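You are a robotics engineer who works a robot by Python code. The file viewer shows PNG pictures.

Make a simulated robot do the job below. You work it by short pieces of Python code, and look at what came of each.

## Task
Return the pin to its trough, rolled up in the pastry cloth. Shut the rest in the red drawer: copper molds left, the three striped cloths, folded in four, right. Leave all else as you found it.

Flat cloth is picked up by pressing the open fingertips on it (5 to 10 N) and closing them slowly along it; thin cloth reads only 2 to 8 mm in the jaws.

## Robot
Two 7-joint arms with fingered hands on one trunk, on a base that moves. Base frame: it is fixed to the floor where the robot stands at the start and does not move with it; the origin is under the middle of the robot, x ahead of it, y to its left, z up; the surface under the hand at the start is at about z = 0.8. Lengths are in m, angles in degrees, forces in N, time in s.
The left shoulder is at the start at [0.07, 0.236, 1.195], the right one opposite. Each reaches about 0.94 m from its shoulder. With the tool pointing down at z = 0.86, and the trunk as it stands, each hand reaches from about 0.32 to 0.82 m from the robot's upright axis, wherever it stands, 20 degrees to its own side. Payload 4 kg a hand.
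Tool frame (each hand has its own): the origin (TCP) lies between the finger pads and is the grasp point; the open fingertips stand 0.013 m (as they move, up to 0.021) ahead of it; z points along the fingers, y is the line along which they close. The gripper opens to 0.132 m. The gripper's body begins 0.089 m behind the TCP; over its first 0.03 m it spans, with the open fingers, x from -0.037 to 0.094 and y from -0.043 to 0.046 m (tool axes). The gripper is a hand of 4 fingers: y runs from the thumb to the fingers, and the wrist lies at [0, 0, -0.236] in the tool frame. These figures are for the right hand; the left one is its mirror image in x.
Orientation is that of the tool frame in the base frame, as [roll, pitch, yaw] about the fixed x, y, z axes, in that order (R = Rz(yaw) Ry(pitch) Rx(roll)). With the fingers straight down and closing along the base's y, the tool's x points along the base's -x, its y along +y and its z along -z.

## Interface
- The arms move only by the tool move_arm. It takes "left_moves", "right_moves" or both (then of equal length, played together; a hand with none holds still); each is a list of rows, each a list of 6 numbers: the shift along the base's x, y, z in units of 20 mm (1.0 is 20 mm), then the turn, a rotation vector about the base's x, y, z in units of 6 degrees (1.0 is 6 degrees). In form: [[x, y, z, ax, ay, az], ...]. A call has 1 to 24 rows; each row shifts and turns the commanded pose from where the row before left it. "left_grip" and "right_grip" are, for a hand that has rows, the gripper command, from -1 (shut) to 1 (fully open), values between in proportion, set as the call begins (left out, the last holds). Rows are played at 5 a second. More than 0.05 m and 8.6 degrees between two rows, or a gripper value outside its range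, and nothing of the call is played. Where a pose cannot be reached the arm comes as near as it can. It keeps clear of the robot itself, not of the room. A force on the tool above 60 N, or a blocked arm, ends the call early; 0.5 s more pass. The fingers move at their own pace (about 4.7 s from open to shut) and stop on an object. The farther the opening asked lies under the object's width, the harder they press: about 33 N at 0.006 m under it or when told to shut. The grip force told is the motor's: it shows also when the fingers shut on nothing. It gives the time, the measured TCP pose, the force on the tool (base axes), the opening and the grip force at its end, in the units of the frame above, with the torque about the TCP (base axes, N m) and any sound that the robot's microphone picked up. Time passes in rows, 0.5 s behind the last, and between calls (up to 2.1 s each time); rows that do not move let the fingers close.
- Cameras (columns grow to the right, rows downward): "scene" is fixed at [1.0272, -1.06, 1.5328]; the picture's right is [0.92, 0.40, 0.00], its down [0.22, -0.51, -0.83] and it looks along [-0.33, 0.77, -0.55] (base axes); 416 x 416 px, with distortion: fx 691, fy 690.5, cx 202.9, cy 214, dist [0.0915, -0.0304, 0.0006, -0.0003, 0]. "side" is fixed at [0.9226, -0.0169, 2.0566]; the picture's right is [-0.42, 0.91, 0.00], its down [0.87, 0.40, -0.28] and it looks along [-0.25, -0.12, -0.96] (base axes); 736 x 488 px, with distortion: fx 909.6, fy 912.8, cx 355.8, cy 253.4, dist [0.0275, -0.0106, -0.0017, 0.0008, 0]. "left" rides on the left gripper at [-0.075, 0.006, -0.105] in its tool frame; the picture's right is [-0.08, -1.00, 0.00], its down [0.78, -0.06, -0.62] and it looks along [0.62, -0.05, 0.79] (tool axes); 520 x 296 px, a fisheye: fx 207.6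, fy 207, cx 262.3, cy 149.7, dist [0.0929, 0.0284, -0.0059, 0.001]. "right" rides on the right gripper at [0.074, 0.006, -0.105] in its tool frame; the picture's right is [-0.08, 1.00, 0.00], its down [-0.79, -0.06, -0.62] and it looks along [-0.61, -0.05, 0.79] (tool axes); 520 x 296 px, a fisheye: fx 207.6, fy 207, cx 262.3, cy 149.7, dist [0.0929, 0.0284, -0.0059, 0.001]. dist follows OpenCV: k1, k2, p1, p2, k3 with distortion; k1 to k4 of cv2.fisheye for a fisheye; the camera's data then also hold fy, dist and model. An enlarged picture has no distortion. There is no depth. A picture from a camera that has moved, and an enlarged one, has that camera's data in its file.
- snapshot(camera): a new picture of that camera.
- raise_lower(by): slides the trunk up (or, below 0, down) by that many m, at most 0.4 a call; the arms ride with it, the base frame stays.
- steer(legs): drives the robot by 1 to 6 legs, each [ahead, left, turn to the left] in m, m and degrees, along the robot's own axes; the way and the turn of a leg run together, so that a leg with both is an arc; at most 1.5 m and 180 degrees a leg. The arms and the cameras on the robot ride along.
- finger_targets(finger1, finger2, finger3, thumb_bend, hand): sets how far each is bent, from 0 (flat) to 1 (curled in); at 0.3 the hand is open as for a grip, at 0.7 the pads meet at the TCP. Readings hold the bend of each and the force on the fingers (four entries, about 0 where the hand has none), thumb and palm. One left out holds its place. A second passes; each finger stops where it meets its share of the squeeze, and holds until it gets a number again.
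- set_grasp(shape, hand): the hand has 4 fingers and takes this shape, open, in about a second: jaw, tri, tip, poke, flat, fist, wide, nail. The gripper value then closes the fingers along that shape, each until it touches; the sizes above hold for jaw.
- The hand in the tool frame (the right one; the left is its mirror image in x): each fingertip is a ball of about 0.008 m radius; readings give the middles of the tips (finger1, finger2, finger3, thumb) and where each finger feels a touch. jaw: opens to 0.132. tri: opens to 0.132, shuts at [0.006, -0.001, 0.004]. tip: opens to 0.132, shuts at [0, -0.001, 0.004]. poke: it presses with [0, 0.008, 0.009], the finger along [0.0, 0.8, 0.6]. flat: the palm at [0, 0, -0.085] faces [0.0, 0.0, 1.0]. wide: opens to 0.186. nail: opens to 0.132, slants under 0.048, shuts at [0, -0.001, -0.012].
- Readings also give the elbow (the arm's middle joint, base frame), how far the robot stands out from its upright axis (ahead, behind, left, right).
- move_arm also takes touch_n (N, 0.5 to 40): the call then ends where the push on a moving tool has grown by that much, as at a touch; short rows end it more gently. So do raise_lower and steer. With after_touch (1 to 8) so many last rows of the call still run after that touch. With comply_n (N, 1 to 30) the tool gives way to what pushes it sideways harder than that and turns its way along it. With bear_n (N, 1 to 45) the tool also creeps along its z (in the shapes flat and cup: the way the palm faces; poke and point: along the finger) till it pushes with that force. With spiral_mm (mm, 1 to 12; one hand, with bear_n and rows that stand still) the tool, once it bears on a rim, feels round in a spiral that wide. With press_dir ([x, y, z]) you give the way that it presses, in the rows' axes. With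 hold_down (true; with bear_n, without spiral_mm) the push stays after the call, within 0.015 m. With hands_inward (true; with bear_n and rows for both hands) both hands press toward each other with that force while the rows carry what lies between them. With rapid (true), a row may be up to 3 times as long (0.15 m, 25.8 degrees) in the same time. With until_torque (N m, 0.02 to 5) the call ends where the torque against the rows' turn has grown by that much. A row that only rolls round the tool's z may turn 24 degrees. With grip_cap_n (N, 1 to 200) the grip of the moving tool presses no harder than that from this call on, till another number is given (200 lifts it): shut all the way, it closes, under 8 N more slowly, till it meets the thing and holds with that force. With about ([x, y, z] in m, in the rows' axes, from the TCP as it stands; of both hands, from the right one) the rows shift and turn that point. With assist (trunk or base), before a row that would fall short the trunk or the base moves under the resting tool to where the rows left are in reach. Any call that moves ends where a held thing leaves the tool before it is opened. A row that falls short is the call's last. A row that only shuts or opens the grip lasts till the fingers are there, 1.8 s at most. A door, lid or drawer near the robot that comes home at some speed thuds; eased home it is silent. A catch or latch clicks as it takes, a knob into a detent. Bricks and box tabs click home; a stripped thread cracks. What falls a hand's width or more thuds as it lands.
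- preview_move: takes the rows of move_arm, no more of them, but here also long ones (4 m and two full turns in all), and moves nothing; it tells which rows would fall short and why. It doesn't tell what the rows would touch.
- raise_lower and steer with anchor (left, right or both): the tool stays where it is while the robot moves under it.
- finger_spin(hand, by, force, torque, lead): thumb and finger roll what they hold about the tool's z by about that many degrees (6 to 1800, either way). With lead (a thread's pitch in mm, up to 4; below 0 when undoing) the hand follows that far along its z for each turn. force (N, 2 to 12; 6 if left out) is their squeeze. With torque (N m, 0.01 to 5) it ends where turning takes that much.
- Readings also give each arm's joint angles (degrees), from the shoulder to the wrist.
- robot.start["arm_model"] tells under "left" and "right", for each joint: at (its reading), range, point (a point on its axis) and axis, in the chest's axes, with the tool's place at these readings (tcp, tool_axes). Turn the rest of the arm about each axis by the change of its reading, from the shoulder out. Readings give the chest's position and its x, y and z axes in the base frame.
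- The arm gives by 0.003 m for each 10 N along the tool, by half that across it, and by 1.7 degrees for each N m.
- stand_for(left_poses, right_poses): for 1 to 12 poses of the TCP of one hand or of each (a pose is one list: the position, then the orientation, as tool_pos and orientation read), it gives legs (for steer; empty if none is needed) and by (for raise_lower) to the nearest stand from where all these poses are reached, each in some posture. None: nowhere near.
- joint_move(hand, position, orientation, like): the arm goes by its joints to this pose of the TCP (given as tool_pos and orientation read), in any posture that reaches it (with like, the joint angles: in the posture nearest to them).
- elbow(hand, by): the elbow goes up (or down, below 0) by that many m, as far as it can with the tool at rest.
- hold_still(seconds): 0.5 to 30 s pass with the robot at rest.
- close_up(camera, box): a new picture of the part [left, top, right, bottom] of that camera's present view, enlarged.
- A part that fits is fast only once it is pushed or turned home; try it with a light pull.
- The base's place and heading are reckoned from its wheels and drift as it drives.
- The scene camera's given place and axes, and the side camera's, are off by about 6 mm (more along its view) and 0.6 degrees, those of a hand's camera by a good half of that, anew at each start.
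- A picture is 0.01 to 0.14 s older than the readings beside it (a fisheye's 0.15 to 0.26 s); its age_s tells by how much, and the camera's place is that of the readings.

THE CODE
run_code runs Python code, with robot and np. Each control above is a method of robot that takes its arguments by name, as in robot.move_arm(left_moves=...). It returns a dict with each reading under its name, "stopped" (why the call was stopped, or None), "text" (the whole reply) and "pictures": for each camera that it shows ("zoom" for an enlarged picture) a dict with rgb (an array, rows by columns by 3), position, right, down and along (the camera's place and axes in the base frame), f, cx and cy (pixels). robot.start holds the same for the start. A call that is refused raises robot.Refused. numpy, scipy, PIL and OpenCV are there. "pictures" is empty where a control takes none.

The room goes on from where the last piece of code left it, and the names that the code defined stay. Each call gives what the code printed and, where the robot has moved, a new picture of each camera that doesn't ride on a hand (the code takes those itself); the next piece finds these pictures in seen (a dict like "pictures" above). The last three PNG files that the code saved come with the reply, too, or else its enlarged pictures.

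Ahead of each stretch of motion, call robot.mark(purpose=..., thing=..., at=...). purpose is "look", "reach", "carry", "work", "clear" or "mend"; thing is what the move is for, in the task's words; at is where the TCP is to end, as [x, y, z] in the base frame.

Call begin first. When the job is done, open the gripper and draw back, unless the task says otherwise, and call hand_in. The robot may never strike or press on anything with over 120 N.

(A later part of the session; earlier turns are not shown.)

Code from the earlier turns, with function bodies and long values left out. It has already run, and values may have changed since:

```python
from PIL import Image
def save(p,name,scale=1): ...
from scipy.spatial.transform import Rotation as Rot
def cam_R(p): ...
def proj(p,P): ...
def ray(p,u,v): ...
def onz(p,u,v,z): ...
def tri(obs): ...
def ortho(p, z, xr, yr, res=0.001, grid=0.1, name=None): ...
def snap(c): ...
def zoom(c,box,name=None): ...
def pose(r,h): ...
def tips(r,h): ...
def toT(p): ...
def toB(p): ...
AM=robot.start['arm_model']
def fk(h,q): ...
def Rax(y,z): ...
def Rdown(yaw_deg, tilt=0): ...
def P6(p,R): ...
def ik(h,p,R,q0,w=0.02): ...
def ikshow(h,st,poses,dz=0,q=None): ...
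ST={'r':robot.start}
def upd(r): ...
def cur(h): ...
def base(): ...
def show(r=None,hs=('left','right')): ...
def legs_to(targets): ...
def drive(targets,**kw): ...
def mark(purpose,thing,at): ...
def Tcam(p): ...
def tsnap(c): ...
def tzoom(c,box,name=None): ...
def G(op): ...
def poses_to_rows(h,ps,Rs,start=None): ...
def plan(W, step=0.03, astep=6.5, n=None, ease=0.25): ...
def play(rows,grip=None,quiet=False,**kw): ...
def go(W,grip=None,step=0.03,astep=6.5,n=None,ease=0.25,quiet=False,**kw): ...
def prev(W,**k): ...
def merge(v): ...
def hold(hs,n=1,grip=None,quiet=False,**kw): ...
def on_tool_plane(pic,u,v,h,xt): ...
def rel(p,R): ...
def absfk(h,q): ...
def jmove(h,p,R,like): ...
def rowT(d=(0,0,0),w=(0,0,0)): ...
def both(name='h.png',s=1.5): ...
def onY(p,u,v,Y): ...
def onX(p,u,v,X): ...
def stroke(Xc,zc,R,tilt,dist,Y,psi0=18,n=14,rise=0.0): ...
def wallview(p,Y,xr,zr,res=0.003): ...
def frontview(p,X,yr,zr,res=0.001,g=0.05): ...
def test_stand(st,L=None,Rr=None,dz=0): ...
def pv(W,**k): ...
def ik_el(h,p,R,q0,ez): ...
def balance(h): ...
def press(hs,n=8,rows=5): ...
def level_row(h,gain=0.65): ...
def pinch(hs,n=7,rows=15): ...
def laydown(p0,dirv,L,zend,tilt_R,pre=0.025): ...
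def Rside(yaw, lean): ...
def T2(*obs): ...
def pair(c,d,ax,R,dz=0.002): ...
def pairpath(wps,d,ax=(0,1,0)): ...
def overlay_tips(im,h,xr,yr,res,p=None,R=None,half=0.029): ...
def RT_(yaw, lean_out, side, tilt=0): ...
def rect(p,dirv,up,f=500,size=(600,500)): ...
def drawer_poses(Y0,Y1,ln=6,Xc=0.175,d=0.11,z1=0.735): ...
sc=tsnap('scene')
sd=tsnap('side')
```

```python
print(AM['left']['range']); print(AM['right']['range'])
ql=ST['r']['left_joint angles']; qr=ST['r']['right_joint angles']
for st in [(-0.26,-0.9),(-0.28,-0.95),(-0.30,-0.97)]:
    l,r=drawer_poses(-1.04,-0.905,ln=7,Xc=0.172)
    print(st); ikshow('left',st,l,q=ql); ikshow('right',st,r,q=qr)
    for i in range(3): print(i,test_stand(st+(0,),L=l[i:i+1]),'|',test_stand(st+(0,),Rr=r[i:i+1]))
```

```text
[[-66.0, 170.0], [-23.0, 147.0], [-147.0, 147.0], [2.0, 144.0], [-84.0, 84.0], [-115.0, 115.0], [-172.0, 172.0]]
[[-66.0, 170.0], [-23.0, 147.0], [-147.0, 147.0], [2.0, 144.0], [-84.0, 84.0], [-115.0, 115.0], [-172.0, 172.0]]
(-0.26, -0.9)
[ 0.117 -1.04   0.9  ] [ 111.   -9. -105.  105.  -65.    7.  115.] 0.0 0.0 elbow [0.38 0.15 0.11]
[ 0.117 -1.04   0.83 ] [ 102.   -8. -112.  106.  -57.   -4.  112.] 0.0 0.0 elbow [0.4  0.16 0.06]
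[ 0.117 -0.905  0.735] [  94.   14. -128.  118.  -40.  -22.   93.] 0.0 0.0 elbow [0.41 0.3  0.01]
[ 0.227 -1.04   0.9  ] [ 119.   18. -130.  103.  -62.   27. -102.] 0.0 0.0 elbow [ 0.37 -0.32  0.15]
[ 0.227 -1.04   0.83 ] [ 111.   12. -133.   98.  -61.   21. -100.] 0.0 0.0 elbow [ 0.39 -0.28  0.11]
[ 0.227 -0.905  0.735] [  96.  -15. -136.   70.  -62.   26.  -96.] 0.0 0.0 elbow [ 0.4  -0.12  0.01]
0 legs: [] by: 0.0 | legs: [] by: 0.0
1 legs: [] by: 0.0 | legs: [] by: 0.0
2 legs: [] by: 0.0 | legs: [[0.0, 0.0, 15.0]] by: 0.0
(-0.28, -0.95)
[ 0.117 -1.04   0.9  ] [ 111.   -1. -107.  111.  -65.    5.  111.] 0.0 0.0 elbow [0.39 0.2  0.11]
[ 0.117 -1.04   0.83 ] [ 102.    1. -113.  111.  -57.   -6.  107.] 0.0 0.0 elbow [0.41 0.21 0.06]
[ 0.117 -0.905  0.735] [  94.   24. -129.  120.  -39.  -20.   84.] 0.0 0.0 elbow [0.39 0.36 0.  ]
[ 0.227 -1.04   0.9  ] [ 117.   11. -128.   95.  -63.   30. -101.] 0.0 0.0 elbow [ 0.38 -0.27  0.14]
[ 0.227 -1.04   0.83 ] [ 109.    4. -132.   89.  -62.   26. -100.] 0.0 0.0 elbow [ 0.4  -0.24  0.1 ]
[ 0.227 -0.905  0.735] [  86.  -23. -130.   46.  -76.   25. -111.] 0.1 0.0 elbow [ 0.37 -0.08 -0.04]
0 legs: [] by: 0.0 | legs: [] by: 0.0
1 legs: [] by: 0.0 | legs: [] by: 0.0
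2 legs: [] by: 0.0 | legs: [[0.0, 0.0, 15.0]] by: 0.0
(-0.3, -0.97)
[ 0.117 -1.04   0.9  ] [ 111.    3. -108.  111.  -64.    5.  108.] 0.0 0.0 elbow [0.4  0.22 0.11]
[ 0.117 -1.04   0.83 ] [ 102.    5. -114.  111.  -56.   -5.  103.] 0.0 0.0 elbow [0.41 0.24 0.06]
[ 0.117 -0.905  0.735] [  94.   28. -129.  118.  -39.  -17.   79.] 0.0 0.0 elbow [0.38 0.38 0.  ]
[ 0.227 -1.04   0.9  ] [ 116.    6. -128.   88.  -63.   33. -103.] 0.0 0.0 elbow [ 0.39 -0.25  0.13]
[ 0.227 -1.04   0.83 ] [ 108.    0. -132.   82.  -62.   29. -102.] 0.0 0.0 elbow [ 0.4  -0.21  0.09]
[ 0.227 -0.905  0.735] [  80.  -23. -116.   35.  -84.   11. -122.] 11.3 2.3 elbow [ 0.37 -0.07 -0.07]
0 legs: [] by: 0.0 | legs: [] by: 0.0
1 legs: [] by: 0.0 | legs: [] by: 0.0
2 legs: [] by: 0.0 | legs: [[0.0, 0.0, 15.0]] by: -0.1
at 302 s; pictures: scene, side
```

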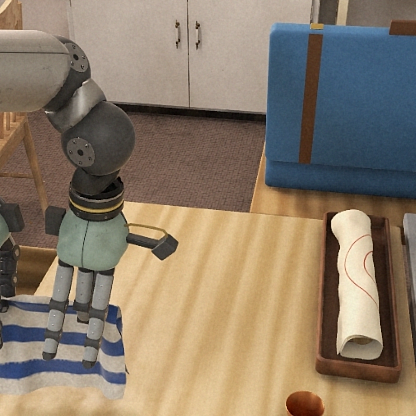

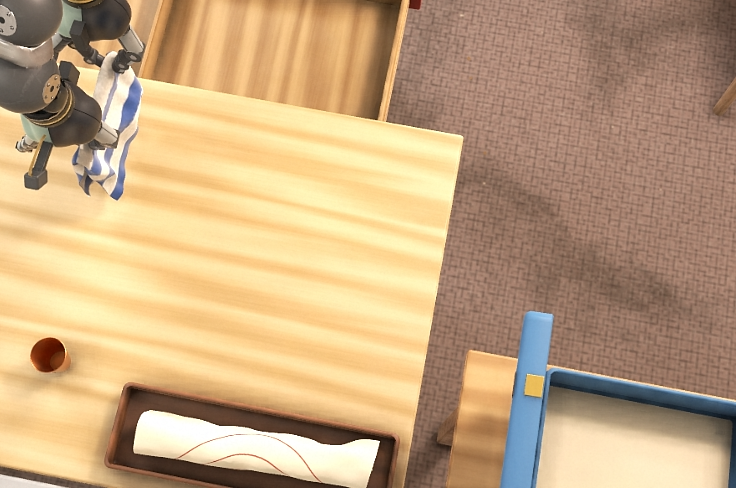

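```python
def dposes(wps,Xc=0.168,d=0.11,ln=7):
    L=[((Xc-d/2,Y,z),RT_(270,ln,-1,t)) for Y,z,t in wps]
    Rr=[((Xc+d/2,Y,z),RT_(270,ln,1,t)) for Y,z,t in wps]
    return L,Rr
for st in [(-0.26,-0.9),(-0.26,-0.93),(-0.24,-0.9)]:
  for tl in (0,-5):
    l,r=dposes([(-1.04,0.90,tl),(-1.04,0.82,tl),(-0.90,0.733,tl),(-0.87,0.733,tl),(-0.87,0.9,tl)])
    print(st,tl,test_stand(st+(0,),L=l,Rr=r))
    if tl==0: ikshow('left',st,l,q=ql); ikshow('right',st,r,q=qr)
```

```text
(-0.26, -0.9) 0 legs: [[0.0, -0.075, 0.0], [0.0, 0.0, 15.0]] by: 0.0
[ 0.113 -1.04   0.9  ] [ 112.  -14. -105.  101.  -69.   11.  115.] 0.0 0.0 elbow [0.37 0.12 0.12]
[ 0.113 -1.04   0.82 ] [ 104.  -17. -114.   98.  -64.    3.  114.] 0.0 0.0 elbow [0.38 0.11 0.07]
[ 0.113 -0.9    0.733] [  97.   -1. -128.  113.  -54.  -13.  109.] 0.0 0.0 elbow [0.41 0.21 0.03]
[ 0.113 -0.87   0.733] [  98.    3. -130.  116.  -53.  -15.  107.] 0.0 0.0 elbow [0.41 0.23 0.03]
[ 0.113 -0.87   0.9  ] [ 119.   11. -115.  129.  -61.    5.  115.] 0.0 0.0 elbow [0.38 0.27 0.16]
[ 0.223 -1.04   0.9  ] [ 119.   23. -129.  106.  -59.   26. -102.] 0.0 0.0 elbow [ 0.36 -0.35  0.15]
[ 0.223 -1.04   0.82 ] [ 110.   21. -132.  102.  -54.   19. -103.] 0.0 0.0 elbow [ 0.38 -0.34  0.1 ]
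[ 0.223 -0.9    0.733] [  96.   -0. -129.   83.  -52.   17.  -96.] 0.0 0.0 elbow [ 0.41 -0.21  0.02]
[ 0.223 -0.87   0.733] [  95.   -4. -129.   79.  -53.   19.  -95.] 0.0 0.0 elbow [ 0.41 -0.18  0.01]
[ 0.223 -0.87   0.9  ] [ 112.    1. -119.   89.  -62.   30.  -92.] 0.0 0.0 elbow [ 0.39 -0.21  0.12]
(-0.26, -0.9) -5 legs: [[0.0, 0.075, 0.0]] by: 0.0
(-0.26, -0.93) 0 legs: [[0.0, 0.075, 0.0]] by: 0.0
[ 0.113 -1.04   0.9  ] [ 112.   -9. -106.  107.  -68.    9.  116.] 0.0 0.0 elbow [0.38 0.15 0.12]
[ 0.113 -1.04   0.82 ] [ 104.  -13. -114.  103.  -64.    1.  115.] 0.0 0.0 elbow [0.39 0.13 0.07]
[ 0.113 -0.9    0.733] [  97.    4. -129.  116.  -54.  -16.  107.] 0.0 0.0 elbow [0.41 0.24 0.03]
[ 0.113 -0.87   0.733] [  98.    8. -131.  119.  -53.  -17.  105.] 0.0 0.0 elbow [0.41 0.26 0.03]
[ 0.113 -0.87   0.9  ] [ 120.   15. -117.  132.  -61.    3.  112.] 0.0 0.0 elbow [0.37 0.3  0.16]
[ 0.223 -1.04   0.9  ] [ 118.   20. -127.  104.  -59.   27.  -99.] 0.0 0.0 elbow [ 0.37 -0.33  0.14]
[ 0.223 -1.04   0.82 ] [ 109.   18. -130.  100.  -55.   19. -100.] 0.0 0.0 elbow [ 0.39 -0.32  0.09]
[ 0.223 -0.9    0.733] [  95.   -4. -129.   79.  -53.   19.  -95.] 0.0 0.0 elbow [ 0.41 -0.18  0.01]
[ 0.223 -0.87   0.733] [  94.   -9. -128.   74.  -53.   21.  -94.] 0.0 0.0 elbow [ 0.41 -0.16  0.01]
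[ 0.223 -0.87   0.9  ] [ 112.   -3. -118.   85.  -63.   31.  -91.] 0.0 0.0 elbow [ 0.39 -0.19  0.12]
(-0.26, -0.93) -5 legs: [[0.0, 0.075, 0.0]] by: 0.0
(-0.24, -0.9) 0 legs: [[0.0, -0.075, 0.0], [0.0, 0.0, 15.0]] by: 0.1
[ 0.113 -1.04   0.9  ] [ 112.  -15. -104.  104.  -69.   10.  119.] 0.0 0.0 elbow [0.37 0.12 0.12]
[ 0.113 -1.04   0.82 ] [ 104.  -18. -113.  100.  -64.    2.  118.] 0.0 0.0 elbow [0.38 0.1  0.07]
[ 0.113 -0.9    0.733] [  97.   -2. -128.  116.  -55.  -15.  113.] 0.0 0.0 elbow [0.41 0.2  0.03]
[ 0.113 -0.87   0.733] [  98.    2. -130.  119.  -53.  -17.  111.] 0.0 0.0 elbow [0.41 0.22 0.03]
[ 0.113 -0.87   0.9  ] [ 119.   10. -114.  132.  -61.    4.  119.] 0.0 0.0 elbow [0.37 0.27 0.16]
[ 0.223 -1.04   0.9  ] [ 120.   25. -128.  110.  -59.   24. -100.] 0.0 0.0 elbow [ 0.36 -0.36  0.15]
[ 0.223 -1.04   0.82 ] [ 111.   23. -132.  106.  -54.   17. -100.] 0.0 0.0 elbow [ 0.38 -0.35  0.1 ]
[ 0.223 -0.9    0.733] [  96.    1. -129.   87.  -52.   15.  -93.] 0.0 0.0 elbow [ 0.41 -0.21  0.02]
[ 0.223 -0.87   0.733] [  95.   -3. -128.   83.  -53.   16.  -92.] 0.0 0.0 elbow [ 0.41 -0.19  0.01]
[ 0.223 -0.87   0.9  ] [ 113.    2. -117.   94.  -62.   28.  -89.] 0.0 0.0 elbow [ 0.39 -0.22  0.12]
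(-0.24, -0.9) -5 legs: [[-0.075, 0.075, 0.0]] by: 0.0
at 302 s; pictures: scene, side
```

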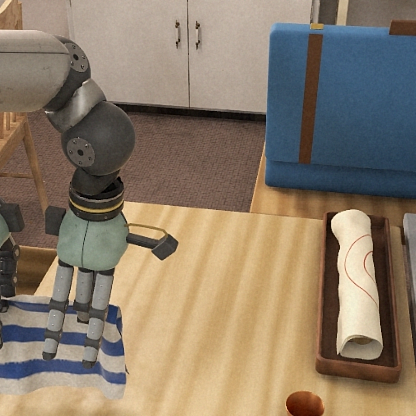

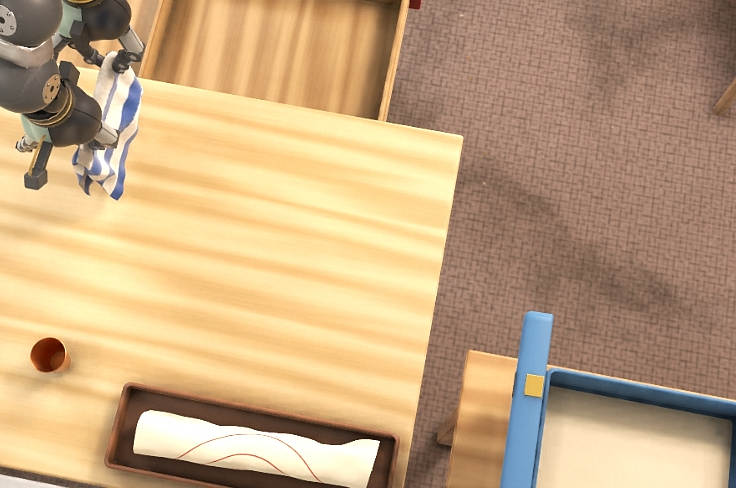

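```python
def shiftW(st,W,dz=0):
    b=base(); Rb=Rot.from_euler('z',b[2],degrees=True); Rs=Rot.from_euler('z',st[2] if len(st)>2 else 0,degrees=True)
    return {h:[(Rb.apply(Rs.inv().apply(np.array(p)-np.array([st[0],st[1],dz])))+np.array([b[0],b[1],0]),Rb*Rs.inv()*R) for p,R in w] for h,w in W.items()}
def pv_at(st,W,dz=0,**k): return pv(shiftW(st,W,dz),**k)
for st in [(-0.26,-0.9),(-0.26,-0.93),(-0.24,-0.86),(-0.28,-0.93)]:
  for tl in (0,-5):
    l,r=dposes([(-1.04,0.90,tl),(-1.04,0.82,tl),(-0.90,0.733,tl),(-0.87,0.733,tl),(-0.87,0.9,tl)])
    print(st,tl,pv_at(st,{'left':l,'right':r},step=0.045))
```

```text
(-0.26, -0.9) 0 (18, 'every row is in reach')
(-0.26, -0.9) -5 (18, 'every row is in reach')
(-0.26, -0.93) 0 (18, 'every row is in reach')
(-0.26, -0.93) -5 (18, 'every row is in reach')
(-0.24, -0.86) 0 (19, 'every row is in reach')
(-0.24, -0.86) -5 (19, 'every row is in reach')
(-0.28, -0.93) 0 (18, 'every row is in reach')
(-0.28, -0.93) -5 (18, 'every row is in reach')
at 302 s; pictures: scene, side
```

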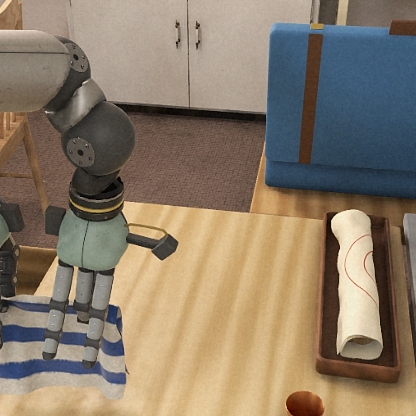

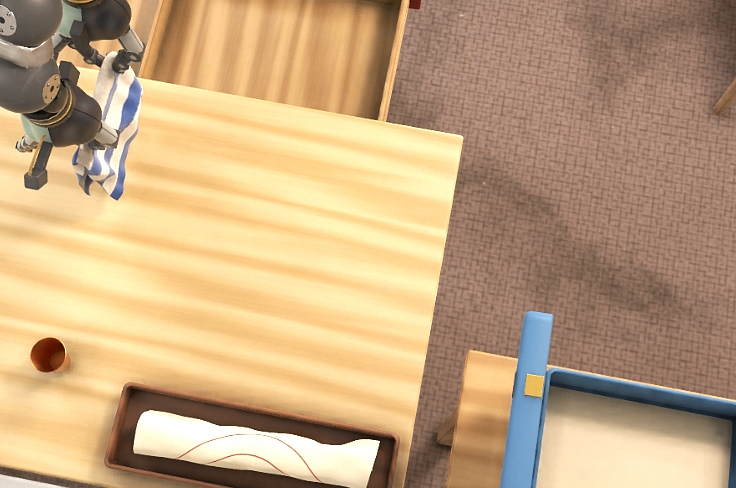

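```python
mark('carry','blue striped cloth',(0.113,-0.90,0.733))
r=drive([(-0.26,-0.90,0)]); show()
l,rr=dposes([(-1.03,0.90,-3)])
W={'left':l,'right':rr}; print(pv(W))
r=go(W,step=0.025)
L,R=both()
```

```text
t 304.4 stopped None base [-0.2667 -0.905  -0.2   ] chest z 1.1961
  left [ 0.1669 -0.8668  0.9565] y [ 0.01 -1.    0.01] z [ 0.12 -0.   -0.99] F [1.1 0.3 0.8] gap 0.0004 gf 33.0 ff [0.0, 0.1, 0.1, 0.1, 0.0, 0.0] 
     q [119.1, 17.0, -107.4, 121.3, -69.9, 12.3, 104.0]
  right [ 0.276  -0.8659  0.9587] y [ 0.01 -1.    0.02] z [-0.12 -0.02 -0.99] F [-1.   0.  -0.5] gap 0.0019 gf 33.0 ff [0.0, 0.0, 0.1, 0.0, 0.1, 0.1] 
     q [118.1, -5.2, -122.5, 74.7, -65.9, 42.5, -101.7]
(7, 'every row is in reach')
t 307.2 stopped None base [-0.2666 -0.905  -0.2   ] chest z 1.1963
  left [ 0.1129 -1.0316  0.9005] y [-0.01 -1.    0.05] z [ 0.12 -0.05 -0.99] F [1.4 0.3 0.1] gap 0.0004 gf 32.4 ff [0.1, 0.1, 0.1, 0.0, 0.0, 0.0] 
     q [110.9, -9.3, -104.4, 106.4, -67.6, 7.2, 115.7]
  right [ 0.2222 -1.0315  0.9   ] y [ 0.01 -1.    0.05] z [-0.12 -0.05 -0.99] F [-1.3  0.2  0. ] gap 0.0019 gf 32.7 ff [0.0, 0.1, 0.0, 0.0, 0.0, 0.0] 
     q [117.9, 20.1, -126.1, 104.4, -63.2, 25.3, -100.7]
at 308 s; pictures: scene, side, h.png
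```

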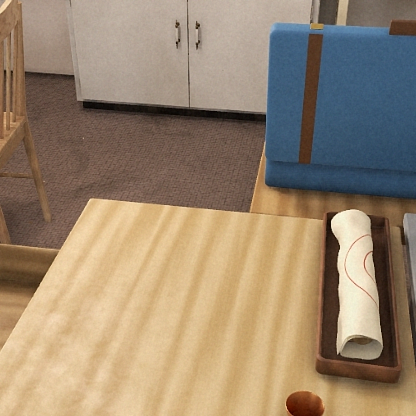

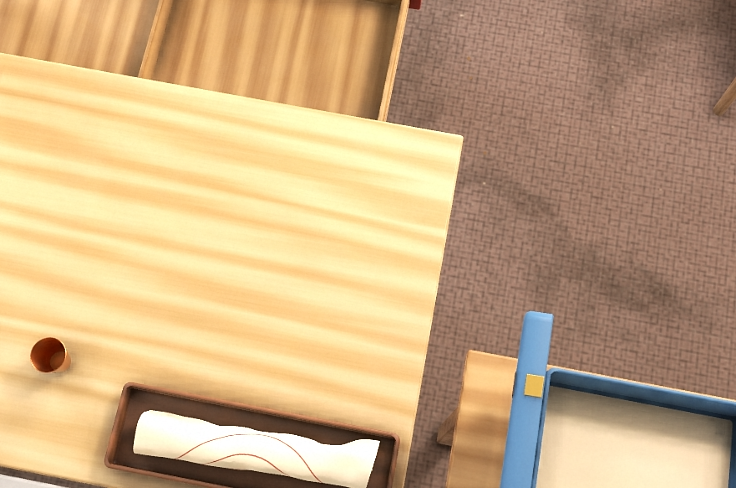

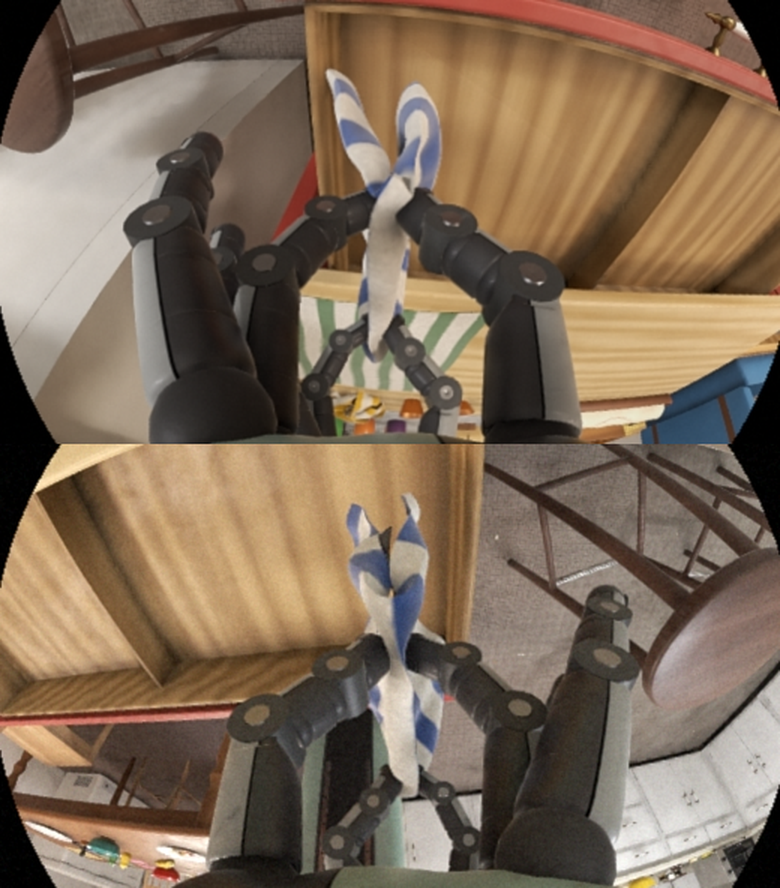

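```python
a=ortho(L,0.755,(-0.02,0.36),(-1.2,-0.65),res=0.001,grid=0.05)
b=ortho(R,0.755,(-0.02,0.36),(-1.2,-0.65),res=0.001,grid=0.05)
Image.fromarray(np.vstack([a,b])).resize((825,1140),Image.LANCZOS).save('o.png')
print(L['position'],R['position'])
```

```text
[ 0.0266 -1.0314  0.9954] [ 0.3094 -1.0316  0.9949]
at 308 s; pictures: o.png
```

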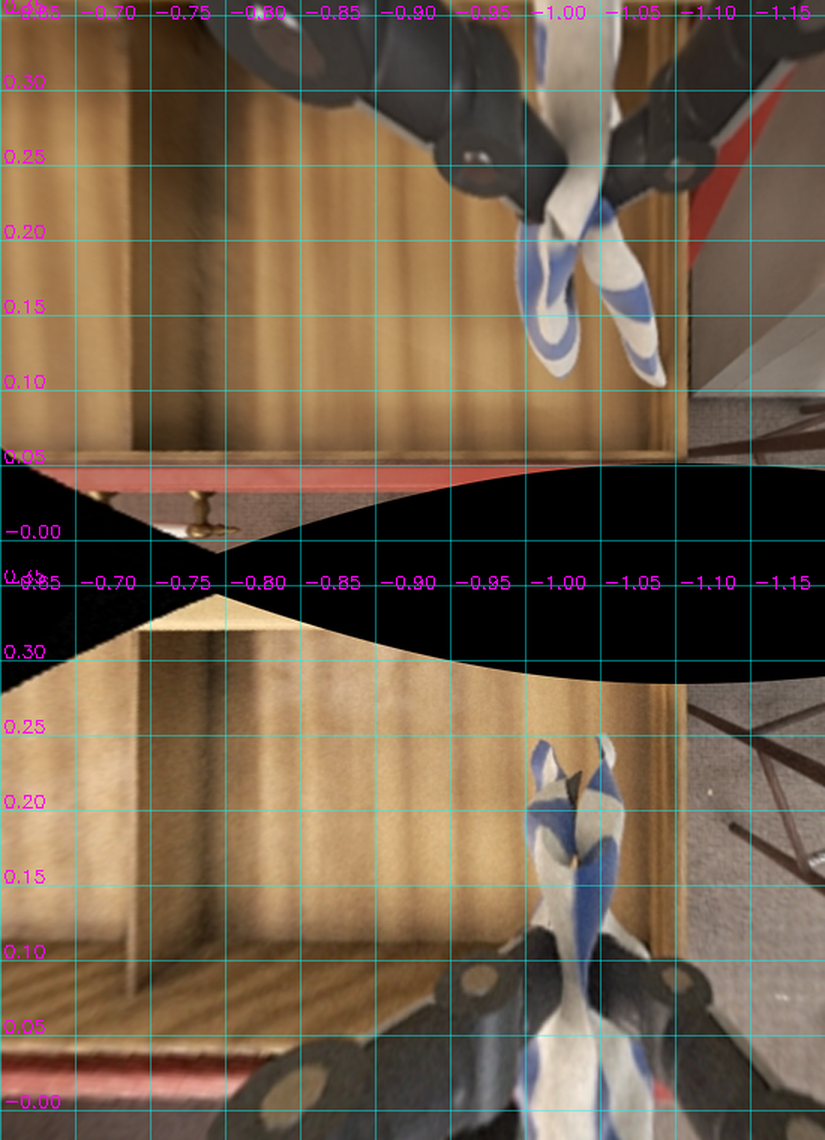

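```python
l,rr=dposes([(-1.022,0.835,-3),(-0.985,0.80,-4),(-0.93,0.757,-5),(-0.888,0.735,-5)],Xc=0.165)
W={'left':l,'right':rr}; print(pv(W))
r=go(W,step=0.016)
L,R=both()
```

```text
(9, 'every row is in reach')
t 315.3 stopped None base [-0.2666 -0.905  -0.2   ] chest z 1.1926
  left [ 0.1093 -0.8863  0.7351] y [-0.01 -1.    0.09] z [ 0.12 -0.09 -0.99] F [1.1 0.  0.4] gap 0.0004 gf 33.3 ff [0.0, 0.0, 0.0, 0.0, 0.1, 0.0] 
     q [97.1, 7.3, -128.1, 118.8, -50.1, -18.8, 104.5]
  right [ 0.2194 -0.8865  0.7352] y [ 0.01 -1.    0.09] z [-0.12 -0.09 -0.99] F [-1.3  0.2 -0.4] gap 0.0019 gf 33.5 ff [0.0, 0.0, 0.0, 0.1, 0.0, 0.0] 
     q [94.1, -5.5, -126.1, 77.5, -60.9, 17.7, -96.7]
at 316 s; pictures: scene, side, h.png
```

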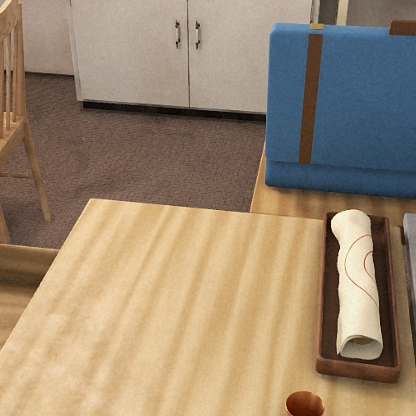

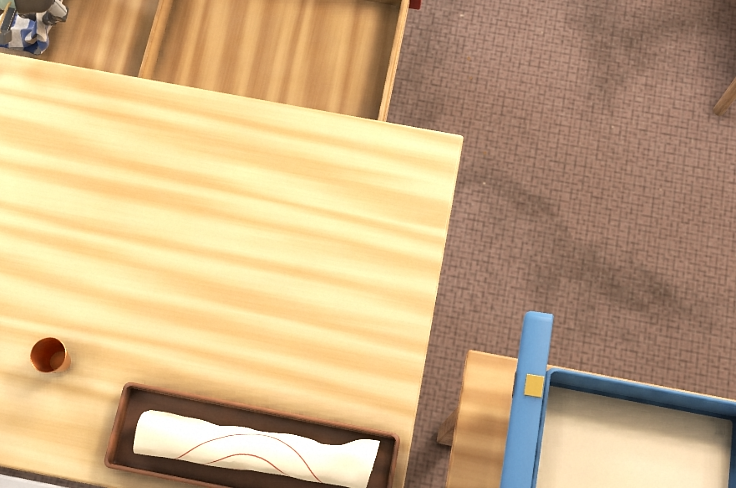

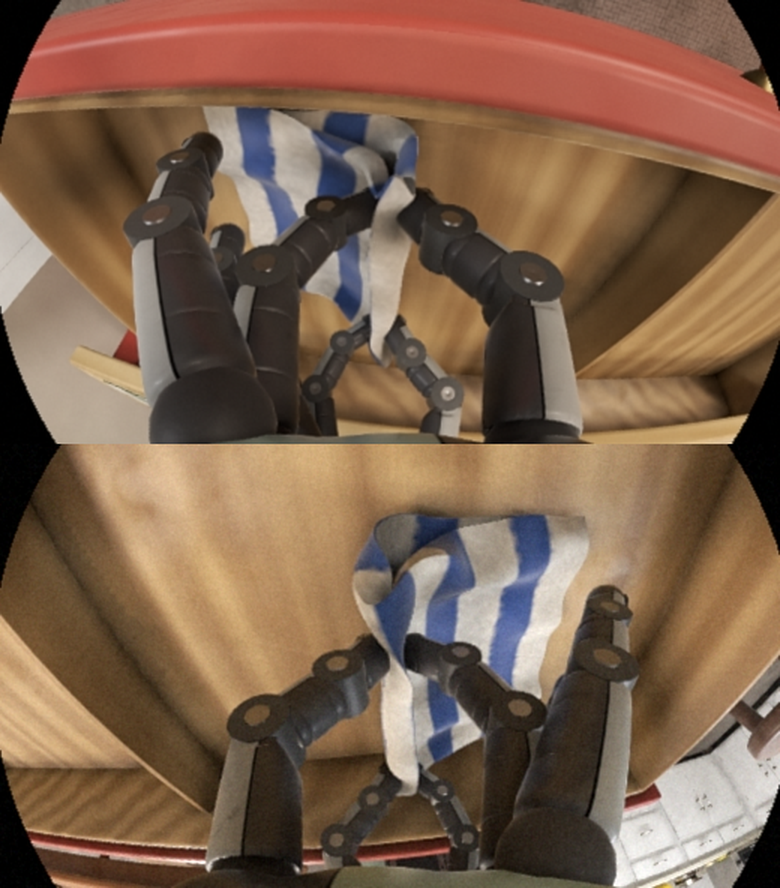

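```python
l,rr=dposes([(-0.842,0.729,-5)],Xc=0.163)
W={'left':l,'right':rr}
r=go(W,n=6,ease=0,grip={'left':G(0.032),'right':G(0.032)})
mark('clear','blue striped cloth',(0.11,-0.83,0.88))
l,rr=dposes([(-0.828,0.76,-5),(-0.84,0.88,-3)],Xc=0.163)
W={'left':l,'right':rr}; print(pv(W))
r=go(W,step=0.025)
L,R=both()
```

```text
t 318.0 stopped None base [-0.2666 -0.905  -0.2   ] chest z 1.1966
  left [ 0.1091 -0.8429  0.7283] y [-0.01 -1.    0.08] z [ 0.12 -0.08 -0.99] F [0.  0.1 0.4] gap 0.0315 gf 0.1 ff [0.0, 0.1, 0.0, 0.0, 0.1, 0.1] 
     q [94.2, 15.4, -128.5, 121.5, -51.5, -23.0, 98.5]
  right [ 0.2191 -0.8418  0.729 ] y [ 0.01 -1.    0.09] z [-0.12 -0.09 -0.99] F [-0.3  0.5  0.2] gap 0.0319 gf 0.1 ff [0.0, 0.0, 0.0, 0.0, 0.0, 0.0] 
     q [90.1, -12.1, -124.1, 67.7, -64.1, 18.4, -98.8]
(6, 'every row is in reach')
t 320.9 stopped None base [-0.2666 -0.905  -0.2   ] chest z 1.1962
  left [ 0.1079 -0.8393  0.8804] y [-0.   -1.    0.06] z [ 0.12 -0.06 -0.99] F [0.4 0.1 0.3] gap 0.0315 gf 0.1 ff [0.0, 0.0, 0.1, 0.1, 0.0, 0.1] 
     q [114.3, 19.5, -115.9, 134.3, -61.6, -2.8, 111.0]
  right [ 0.2179 -0.8408  0.8804] y [ 0.01 -1.    0.06] z [-0.12 -0.06 -0.99] F [0.3 0.2 0.1] gap 0.0319 gf 0.0 ff [0.0, 0.1, 0.0, 0.0, 0.1, 0.1] 
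     q [107.3, -5.6, -114.9, 81.8, -69.7, 27.3, -93.8]
at 321 s; pictures: scene, side, h.png
```

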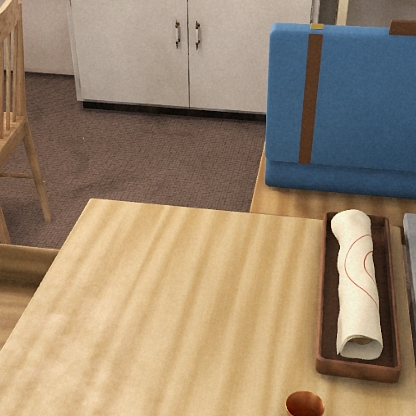

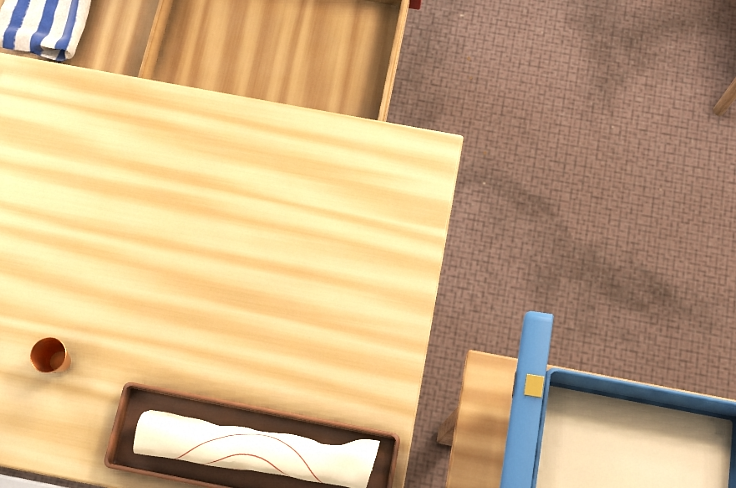

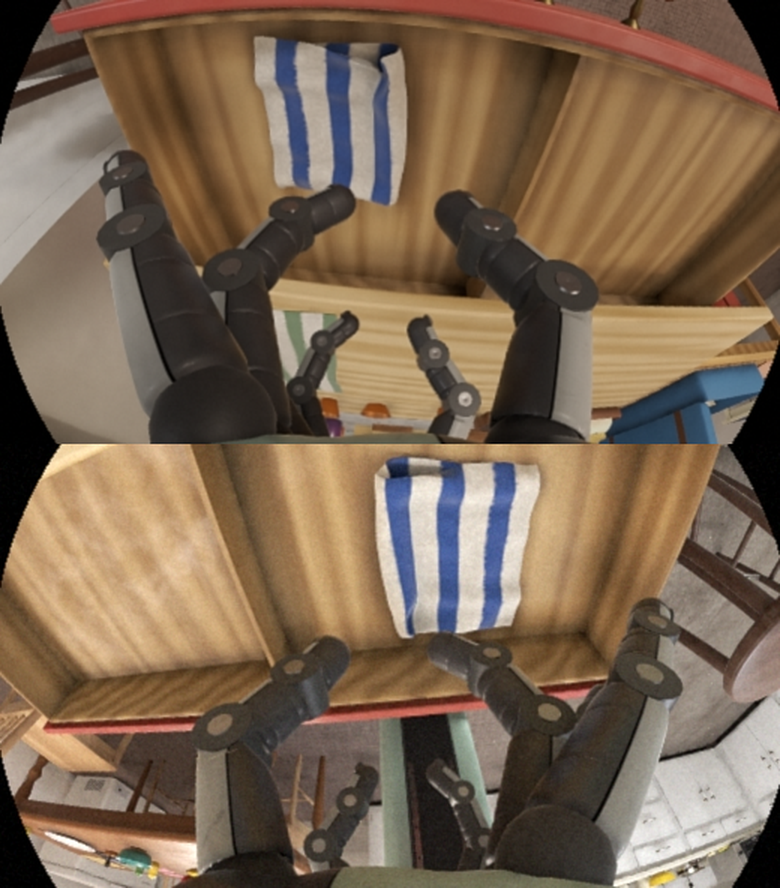

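```python
a=ortho(L,0.69,(0.0,0.36),(-1.15,-0.65),res=0.001,grid=0.05)
b=ortho(R,0.69,(0.0,0.36),(-1.15,-0.65),res=0.001,grid=0.05)
Image.fromarray(np.vstack([a,b])).resize((750,1080),Image.LANCZOS).save('o.png')
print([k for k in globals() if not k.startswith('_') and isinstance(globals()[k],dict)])
```

```text
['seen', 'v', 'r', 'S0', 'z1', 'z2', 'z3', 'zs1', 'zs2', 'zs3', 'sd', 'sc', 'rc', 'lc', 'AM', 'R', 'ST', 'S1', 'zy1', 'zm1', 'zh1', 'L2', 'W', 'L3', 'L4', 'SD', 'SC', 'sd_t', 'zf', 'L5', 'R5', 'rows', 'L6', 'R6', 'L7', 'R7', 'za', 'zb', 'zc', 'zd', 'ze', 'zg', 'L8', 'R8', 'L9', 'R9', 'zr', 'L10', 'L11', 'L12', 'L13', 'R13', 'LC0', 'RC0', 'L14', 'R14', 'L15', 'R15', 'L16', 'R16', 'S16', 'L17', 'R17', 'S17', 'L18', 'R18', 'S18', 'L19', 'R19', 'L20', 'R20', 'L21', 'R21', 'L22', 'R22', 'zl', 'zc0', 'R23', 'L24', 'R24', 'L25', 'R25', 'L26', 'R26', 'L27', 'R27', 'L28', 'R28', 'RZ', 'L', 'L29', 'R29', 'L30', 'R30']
at 321 s; pictures: o.png
```

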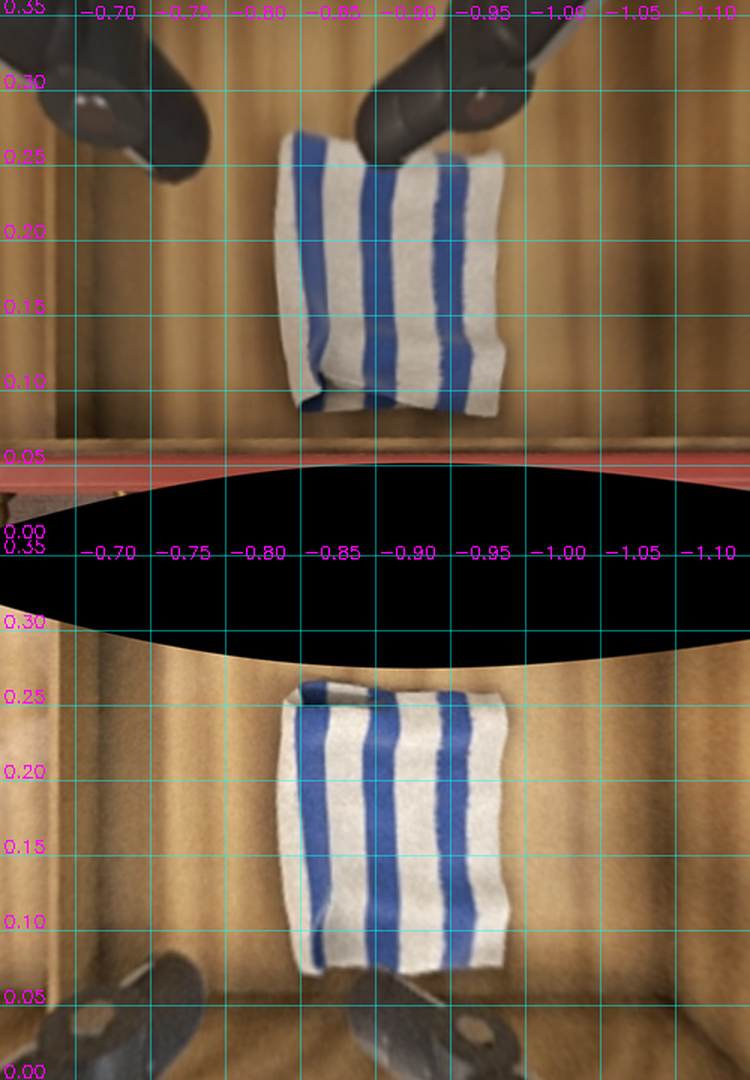

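```python
st=(-0.04,-0.92,0)
b=base()
# after the drive the hands stand here (relative poses kept)
dx,dy=st[0]-b[0],st[1]-b[1]
print(cur('left')[0]+[dx,dy,0],cur('right')[0]+[dx,dy,0])
Wg={'left':[((0.41,-0.885,0.915),Rdown(225)),((0.50,-0.94,0.92),Rdown(180))],
    'right':[((0.505,-0.99,0.915),Rdown(225)),((0.50,-1.14,0.92),Rdown(180))]}
print(pv_at(st,Wg))
W2={'left':Wg['left']+[((0.528,-0.94,0.815),Rdown(180)),((0.528,-0.93,0.9),Rdown(180)),((0.56,-0.78,0.995),Rdown(180)),((0.37,-0.78,0.826),Rdown(180))],
    'right':Wg['right']+[((0.528,-1.15,0.815),Rdown(180)),((0.528,-1.14,0.9),Rdown(180)),((0.56,-0.99,0.995),Rdown(180)),((0.37,-0.99,0.826),Rdown(180))]}
print(pv_at(st,W2,step=0.045))
ikshow('right',st,W2['right'],q=ST['r']['right_joint angles']); ikshow('left',st,W2['left'],q=ST['r']['left_joint angles'])
```

```text
[ 0.3345 -0.8543  0.8804] [ 0.4445 -0.8558  0.8804]
(17, 'every row is in reach')
(39, 'every row is in reach')
[ 0.505 -0.99   0.915] [ 109.   16. -113.   91.  -73.   18.  -61.] 0.0 0.0 elbow [ 0.39 -0.3   0.1 ]
[ 0.5  -1.14  0.92] [ 110.   38. -113.   99.  -77.   14.  -30.] 0.0 0.0 elbow [ 0.35 -0.42  0.09]
[ 0.528 -1.15   0.815] [  99.   34. -118.   88.  -67.    9.  -36.] 0.0 0.0 elbow [ 0.37 -0.4   0.04]
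[ 0.528 -1.14   0.9  ] [ 107.   34. -115.   91.  -75.   14.  -34.] 0.0 0.0 elbow [ 0.36 -0.41  0.08]
[ 0.56  -0.99   0.995] [ 113.   10. -110.   72.  -82.   26.  -31.] 0.0 0.0 elbow [ 0.39 -0.27  0.13]
[ 0.37  -0.99   0.826] [  98.   22. -111.  117.  -71.   -1.    4.] 0.0 0.0 elbow [ 0.4  -0.34  0.04]
[ 0.41  -0.885  0.915] [ 120.   12. -121.  111.  -58.   20.   52.] 0.0 0.0 elbow [0.37 0.28 0.16]
[ 0.5  -0.94  0.92] [ 123.   -4. -133.   87.  -46.   35.    3.] 0.0 0.0 elbow [0.37 0.19 0.17]
[ 0.528 -0.94   0.815] [ 109.   -9. -140.   76.  -41.   30.   -1.] 0.0 0.0 elbow [0.39 0.16 0.09]
[ 0.528 -0.93   0.9  ] [ 119.   -5. -136.   81.  -45.   36.   -1.] 0.0 0.0 elbow [0.38 0.18 0.15]
[ 0.56  -0.78   0.995] [ 132.    9. -145.   86.  -45.   44.  -16.] 0.0 0.0 elbow [0.34 0.27 0.21]
[ 0.37  -0.78   0.826] [ 123.   16. -145.  124.  -37.    6.    5.] 0.0 0.0 elbow [0.36 0.31 0.16]
at 321 s; pictures: scene, side
```

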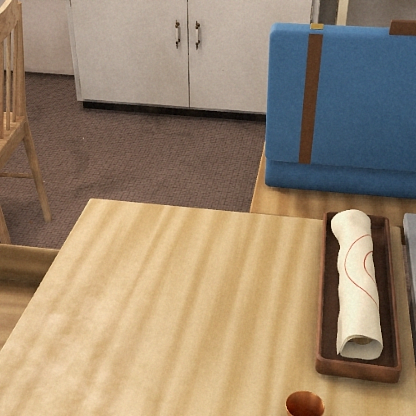

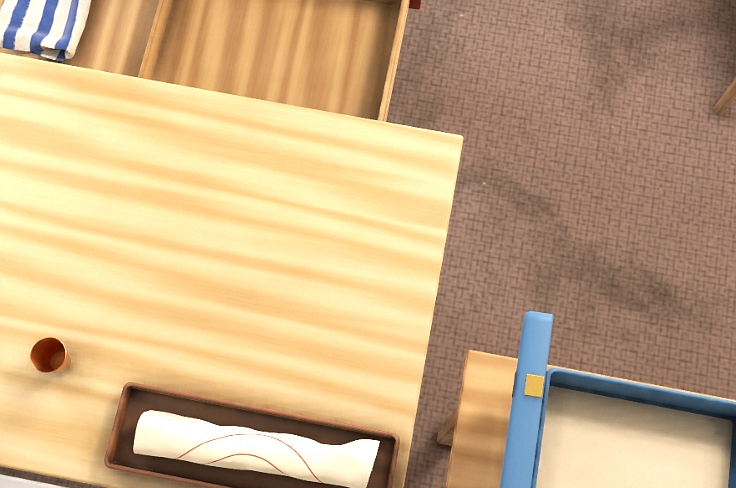

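```python
def chain(h,q,st,dz=0):
    p,R,pts,_=fk(h,q); o=np.array([st[0],st[1],1.1945+dz]); return pts+o,p+o
def slabclear(pts,tcp):
    lo=np.array([0.05,-2,1.06]);hi=np.array([2,-1.255,1.10]); best=9
    P=list(pts)+[tcp]
    for a,b in zip(P[:-1],P[1:]):
        for t in np.linspace(0,1,20):
            x=a+(b-a)*t; d=np.linalg.norm(np.maximum(0,np.maximum(lo-x,x-hi))); best=min(best,d)
    return best
print(np.round(absfk('right',ST['r']['right_joint angles'])[2],3), toT(ST['r']['right_elbow']) if 'right_elbow' in ST['r'] else [k for k in ST['r']])
def Rlean(yaw,ly,tilt=0):
    # ly>0: the wrist leans to +Y
    return Rot.from_euler('x',-ly,degrees=True)*Rdown(yaw,tilt)
for st in [(-0.04,-0.92,0),(-0.04,-0.85,0),(-0.04,-0.97,0)]:
  for dz in (0,0.08):
    for ly in (0,10,15):
        q=ST['r']['right_joint angles']; out=[]
        for p,R in [((0.505,-0.99,0.915),Rdown(225)),((0.5,-1.14,0.92),Rlean(180,ly)),((0.528,-1.155,0.815),Rlean(180,ly))]:
            q,e,a=ik('right',np.array(p)-np.array([st[0],st[1],1.1945+dz]),R,q)
            pts,tcp=chain('right',q,st,dz); out.append(round(slabclear(pts,tcp),3))
        print(st,dz,ly,out,np.round(q),round(e,1),np.round(pts[3],2),np.round(pts[4],2),np.round(pts[5],2))
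```

```text
[[-0.201 -1.066  1.197]
 [-0.201 -1.139  1.197]
 [-0.102 -1.129  1.228]
 [ 0.13  -1.078  1.287]
 [ 0.21  -0.825  1.191]
 [ 0.237 -0.831  1.118]
 [ 0.231 -0.834  1.064]] [ 0.1354 -1.0758  1.2861]
(-0.04, -0.92, 0) 0 0 [np.float64(0.139), np.float64(0.115), np.float64(0.078)] [  99.   34. -118.   88.  -67.    9.  -37.] 0.0 [ 0.33 -1.33  1.23] [ 0.52 -1.15  1.13] [ 0.53 -1.16  1.05]
(-0.04, -0.92, 0) 0 10 [np.float64(0.139), np.float64(0.135), np.float64(0.103)] [ 100.   27. -122.   86.  -72.    6.  -32.] 0.0 [ 0.35 -1.29  1.24] [ 0.52 -1.1   1.12] [ 0.53 -1.11  1.05]
(-0.04, -0.92, 0) 0 15 [np.float64(0.139), np.float64(0.137), np.float64(0.116)] [ 101.   22. -124.   85.  -75.    6.  -29.] 0.0 [ 0.35 -1.26  1.24] [ 0.52 -1.07  1.12] [ 0.53 -1.09  1.04]
(-0.04, -0.92, 0) 0.08 0 [np.float64(0.203), np.float64(0.115), np.float64(0.089)] [  91.   32. -120.   82.  -61.    5.  -39.] 0.0 [ 0.34 -1.31  1.26] [ 0.52 -1.15  1.13] [ 0.53 -1.16  1.05]
(-0.04, -0.92, 0) 0.08 10 [np.float64(0.203), np.float64(0.138), np.float64(0.119)] [  92.   24. -124.   79.  -66.    2.  -34.] 0.0 [ 0.35 -1.27  1.27] [ 0.53 -1.1   1.12] [ 0.53 -1.11  1.05]
(-0.04, -0.92, 0) 0.08 15 [np.float64(0.203), np.float64(0.147), np.float64(0.133)] [  92.   20. -125.   77.  -69.    1.  -31.] 0.0 [ 0.36 -1.25  1.27] [ 0.53 -1.07  1.12] [ 0.53 -1.09  1.04]
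(-0.04, -0.85, 0) 0 0 [np.float64(0.18), np.float64(0.115), np.float64(0.087)] [ 101.   41. -122.   87.  -66.   10.  -45.] 0.0 [ 0.3  -1.29  1.23] [ 0.52 -1.15  1.13] [ 0.53 -1.16  1.05]
(-0.04, -0.85, 0) 0 10 [np.float64(0.18), np.float64(0.138), np.float64(0.113)] [ 102.   34. -125.   87.  -71.    5.  -39.] 0.0 [ 0.32 -1.26  1.24] [ 0.52 -1.1   1.12] [ 0.53 -1.11  1.05]
(-0.04, -0.85, 0) 0 15 [np.float64(0.18), np.float64(0.147), np.float64(0.126)] [ 102.   30. -126.   86.  -73.    4.  -36.] 0.0 [ 0.34 -1.24  1.24] [ 0.52 -1.07  1.12] [ 0.53 -1.09  1.04]
(-0.04, -0.85, 0) 0.08 0 [np.float64(0.234), np.float64(0.115), np.float64(0.098)] [  92.   38. -123.   81.  -59.    7.  -46.] 0.0 [ 0.32 -1.28  1.27] [ 0.52 -1.15  1.13] [ 0.53 -1.16  1.05]
(-0.04, -0.85, 0) 0.08 10 [np.float64(0.234), np.float64(0.138), np.float64(0.129)] [  93.   32. -126.   80.  -64.    2.  -40.] 0.0 [ 0.34 -1.24  1.27] [ 0.53 -1.1   1.12] [ 0.53 -1.11  1.05]
(-0.04, -0.85, 0) 0.08 15 [np.float64(0.234), np.float64(0.147), np.float64(0.144)] [  93.   28. -128.   79.  -67.    0.  -38.] 0.0 [ 0.35 -1.22  1.27] [ 0.53 -1.07  1.12] [ 0.53 -1.09  1.04]
(-0.04, -0.97, 0) 0 0 [np.float64(0.111), np.float64(0.109), np.float64(0.073)] [  98.   29. -116.   87.  -68.    8.  -32.] 0.0 [ 0.34 -1.35  1.23] [ 0.52 -1.15  1.13] [ 0.53 -1.16  1.05]
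(-0.04, -0.97, 0) 0 10 [np.float64(0.111), np.float64(0.11), np.float64(0.097)] [  99.   20. -120.   84.  -74.    7.  -28.] 0.0 [ 0.36 -1.3   1.24] [ 0.52 -1.1   1.12] [ 0.53 -1.11  1.05]
(-0.04, -0.97, 0) 0 15 [np.float64(0.111), np.float64(0.111), np.float64(0.109)] [ 100.   15. -123.   82.  -75.    8.  -25.] 0.0 [ 0.37 -1.27  1.24] [ 0.52 -1.07  1.12] [ 0.53 -1.09  1.04]
(-0.04, -0.97, 0) 0.08 0 [np.float64(0.184), np.float64(0.115), np.float64(0.084)] [  90.   26. -118.   81.  -62.    4.  -34.] 0.0 [ 0.35 -1.33  1.26] [ 0.52 -1.15  1.13] [ 0.53 -1.16  1.05]
(-0.04, -0.97, 0) 0.08 10 [np.float64(0.184), np.float64(0.138), np.float64(0.113)] [  91.   18. -122.   77.  -68.    3.  -30.] 0.0 [ 0.37 -1.28  1.26] [ 0.52 -1.1   1.12] [ 0.53 -1.11  1.05]
(-0.04, -0.97, 0) 0.08 15 [np.float64(0.184), np.float64(0.147), np.float64(0.127)] [  91.   13. -124.   74.  -71.    3.  -28.] 0.0 [ 0.37 -1.26  1.26] [ 0.52 -1.07  1.12] [ 0.53 -1.09  1.04]
at 321 s; pictures: none, as the robot has not moved
```

```python
st=(-0.04,-0.87,0)
RLg=Rlean(180,3,-0.3); RRg=Rlean(180,12,-0.6)
Wg={'left':[((0.41,-0.855,0.91),Rdown(225)),((0.525,-0.935,0.90),RLg)],
    'right':[((0.51,-0.97,0.91),Rlean(225,4)),((0.525,-1.145,0.90),RRg)]}
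W2={'left':Wg['left']+[((0.528,-0.935,0.815),RLg),((0.528,-0.93,0.9),RLg),((0.56,-0.72,0.995),RLg),((0.37,-0.72,0.826),RLg)],
    'right':Wg['right']+[((0.528,-1.155,0.815),RRg),((0.528,-1.15,0.9),RRg),((0.56,-0.94,0.995),RRg),((0.37,-0.94,0.826),RRg)]}
t=pv_at(st,W2,step=0.045); print(t)
if 'every' in t[1]:
    mark('reach','green striped cloth',(0.528,-0.935,0.815))
    r=drive([st]); show()
    print(pv(Wg))
    r=go(Wg,grip={'left':G(0.046),'right':G(0.046)})
    L,R=both()
    a=ortho(L,0.801,(0.3,0.8),(-1.25,-0.8),res=0.001,grid=0.05)
    b=ortho(R,0.801,(0.3,0.8),(-1.25,-0.8),res=0.001,grid=0.05)
    Image.fromarray(np.hstack([a,b])).resize((1350,750),Image.LANCZOS).save('o.png')
```

```text
(42, 'every row is in reach')
t 323.3 stopped None base [-0.028  -0.8652 -0.1   ] chest z 1.1961
  left [ 0.3447 -0.803   0.8798] y [-0.   -1.    0.06] z [ 0.12 -0.06 -0.99] F [-0.1  0.1  0.2] gap 0.0315 gf 0.0 ff [0.1, 0.0, 0.1, 0.0, 0.0, 0.0] 
     q [114.3, 19.4, -115.9, 134.2, -61.6, -2.8, 111.0]
  right [ 0.4541 -0.8036  0.8799] y [ 0.01 -1.    0.06] z [-0.12 -0.06 -0.99] F [0.1 0.2 0.1] gap 0.0319 gf 0.1 ff [0.0, 0.1, 0.0, 0.0, 0.0, 0.0] 
     q [107.3, -5.7, -114.9, 81.7, -69.7, 27.4, -93.8]
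(17, 'every row is in reach')
t 327.8 stopped None base [-0.028  -0.8652 -0.1   ] chest z 1.1966
  left [ 0.5242 -0.9357  0.9001] y [-1.  0.  0.] z [-0.   -0.05 -1.  ] F [0.1 0.1 0.2] gap 0.0452 gf 0.0 ff [0.0, 0.0, 0.0, 0.0, 0.1, 0.0] 
     q [115.6, -6.6, -127.1, 79.6, -50.6, 31.8, -0.1]
  right [ 0.5251 -1.1448  0.9002] y [-1.    0.    0.01] z [-0.01 -0.21 -0.98] F [ 0.2  0.4 -0.1] gap 0.0452 gf 0.1 ff [0.0, 0.0, 0.1, 0.1, 0.1, 0.0] 
     q [114.1, 31.9, -125.5, 95.7, -76.9, 12.3, -31.7]
at 328 s; pictures: scene, side, h.png, o.png
```

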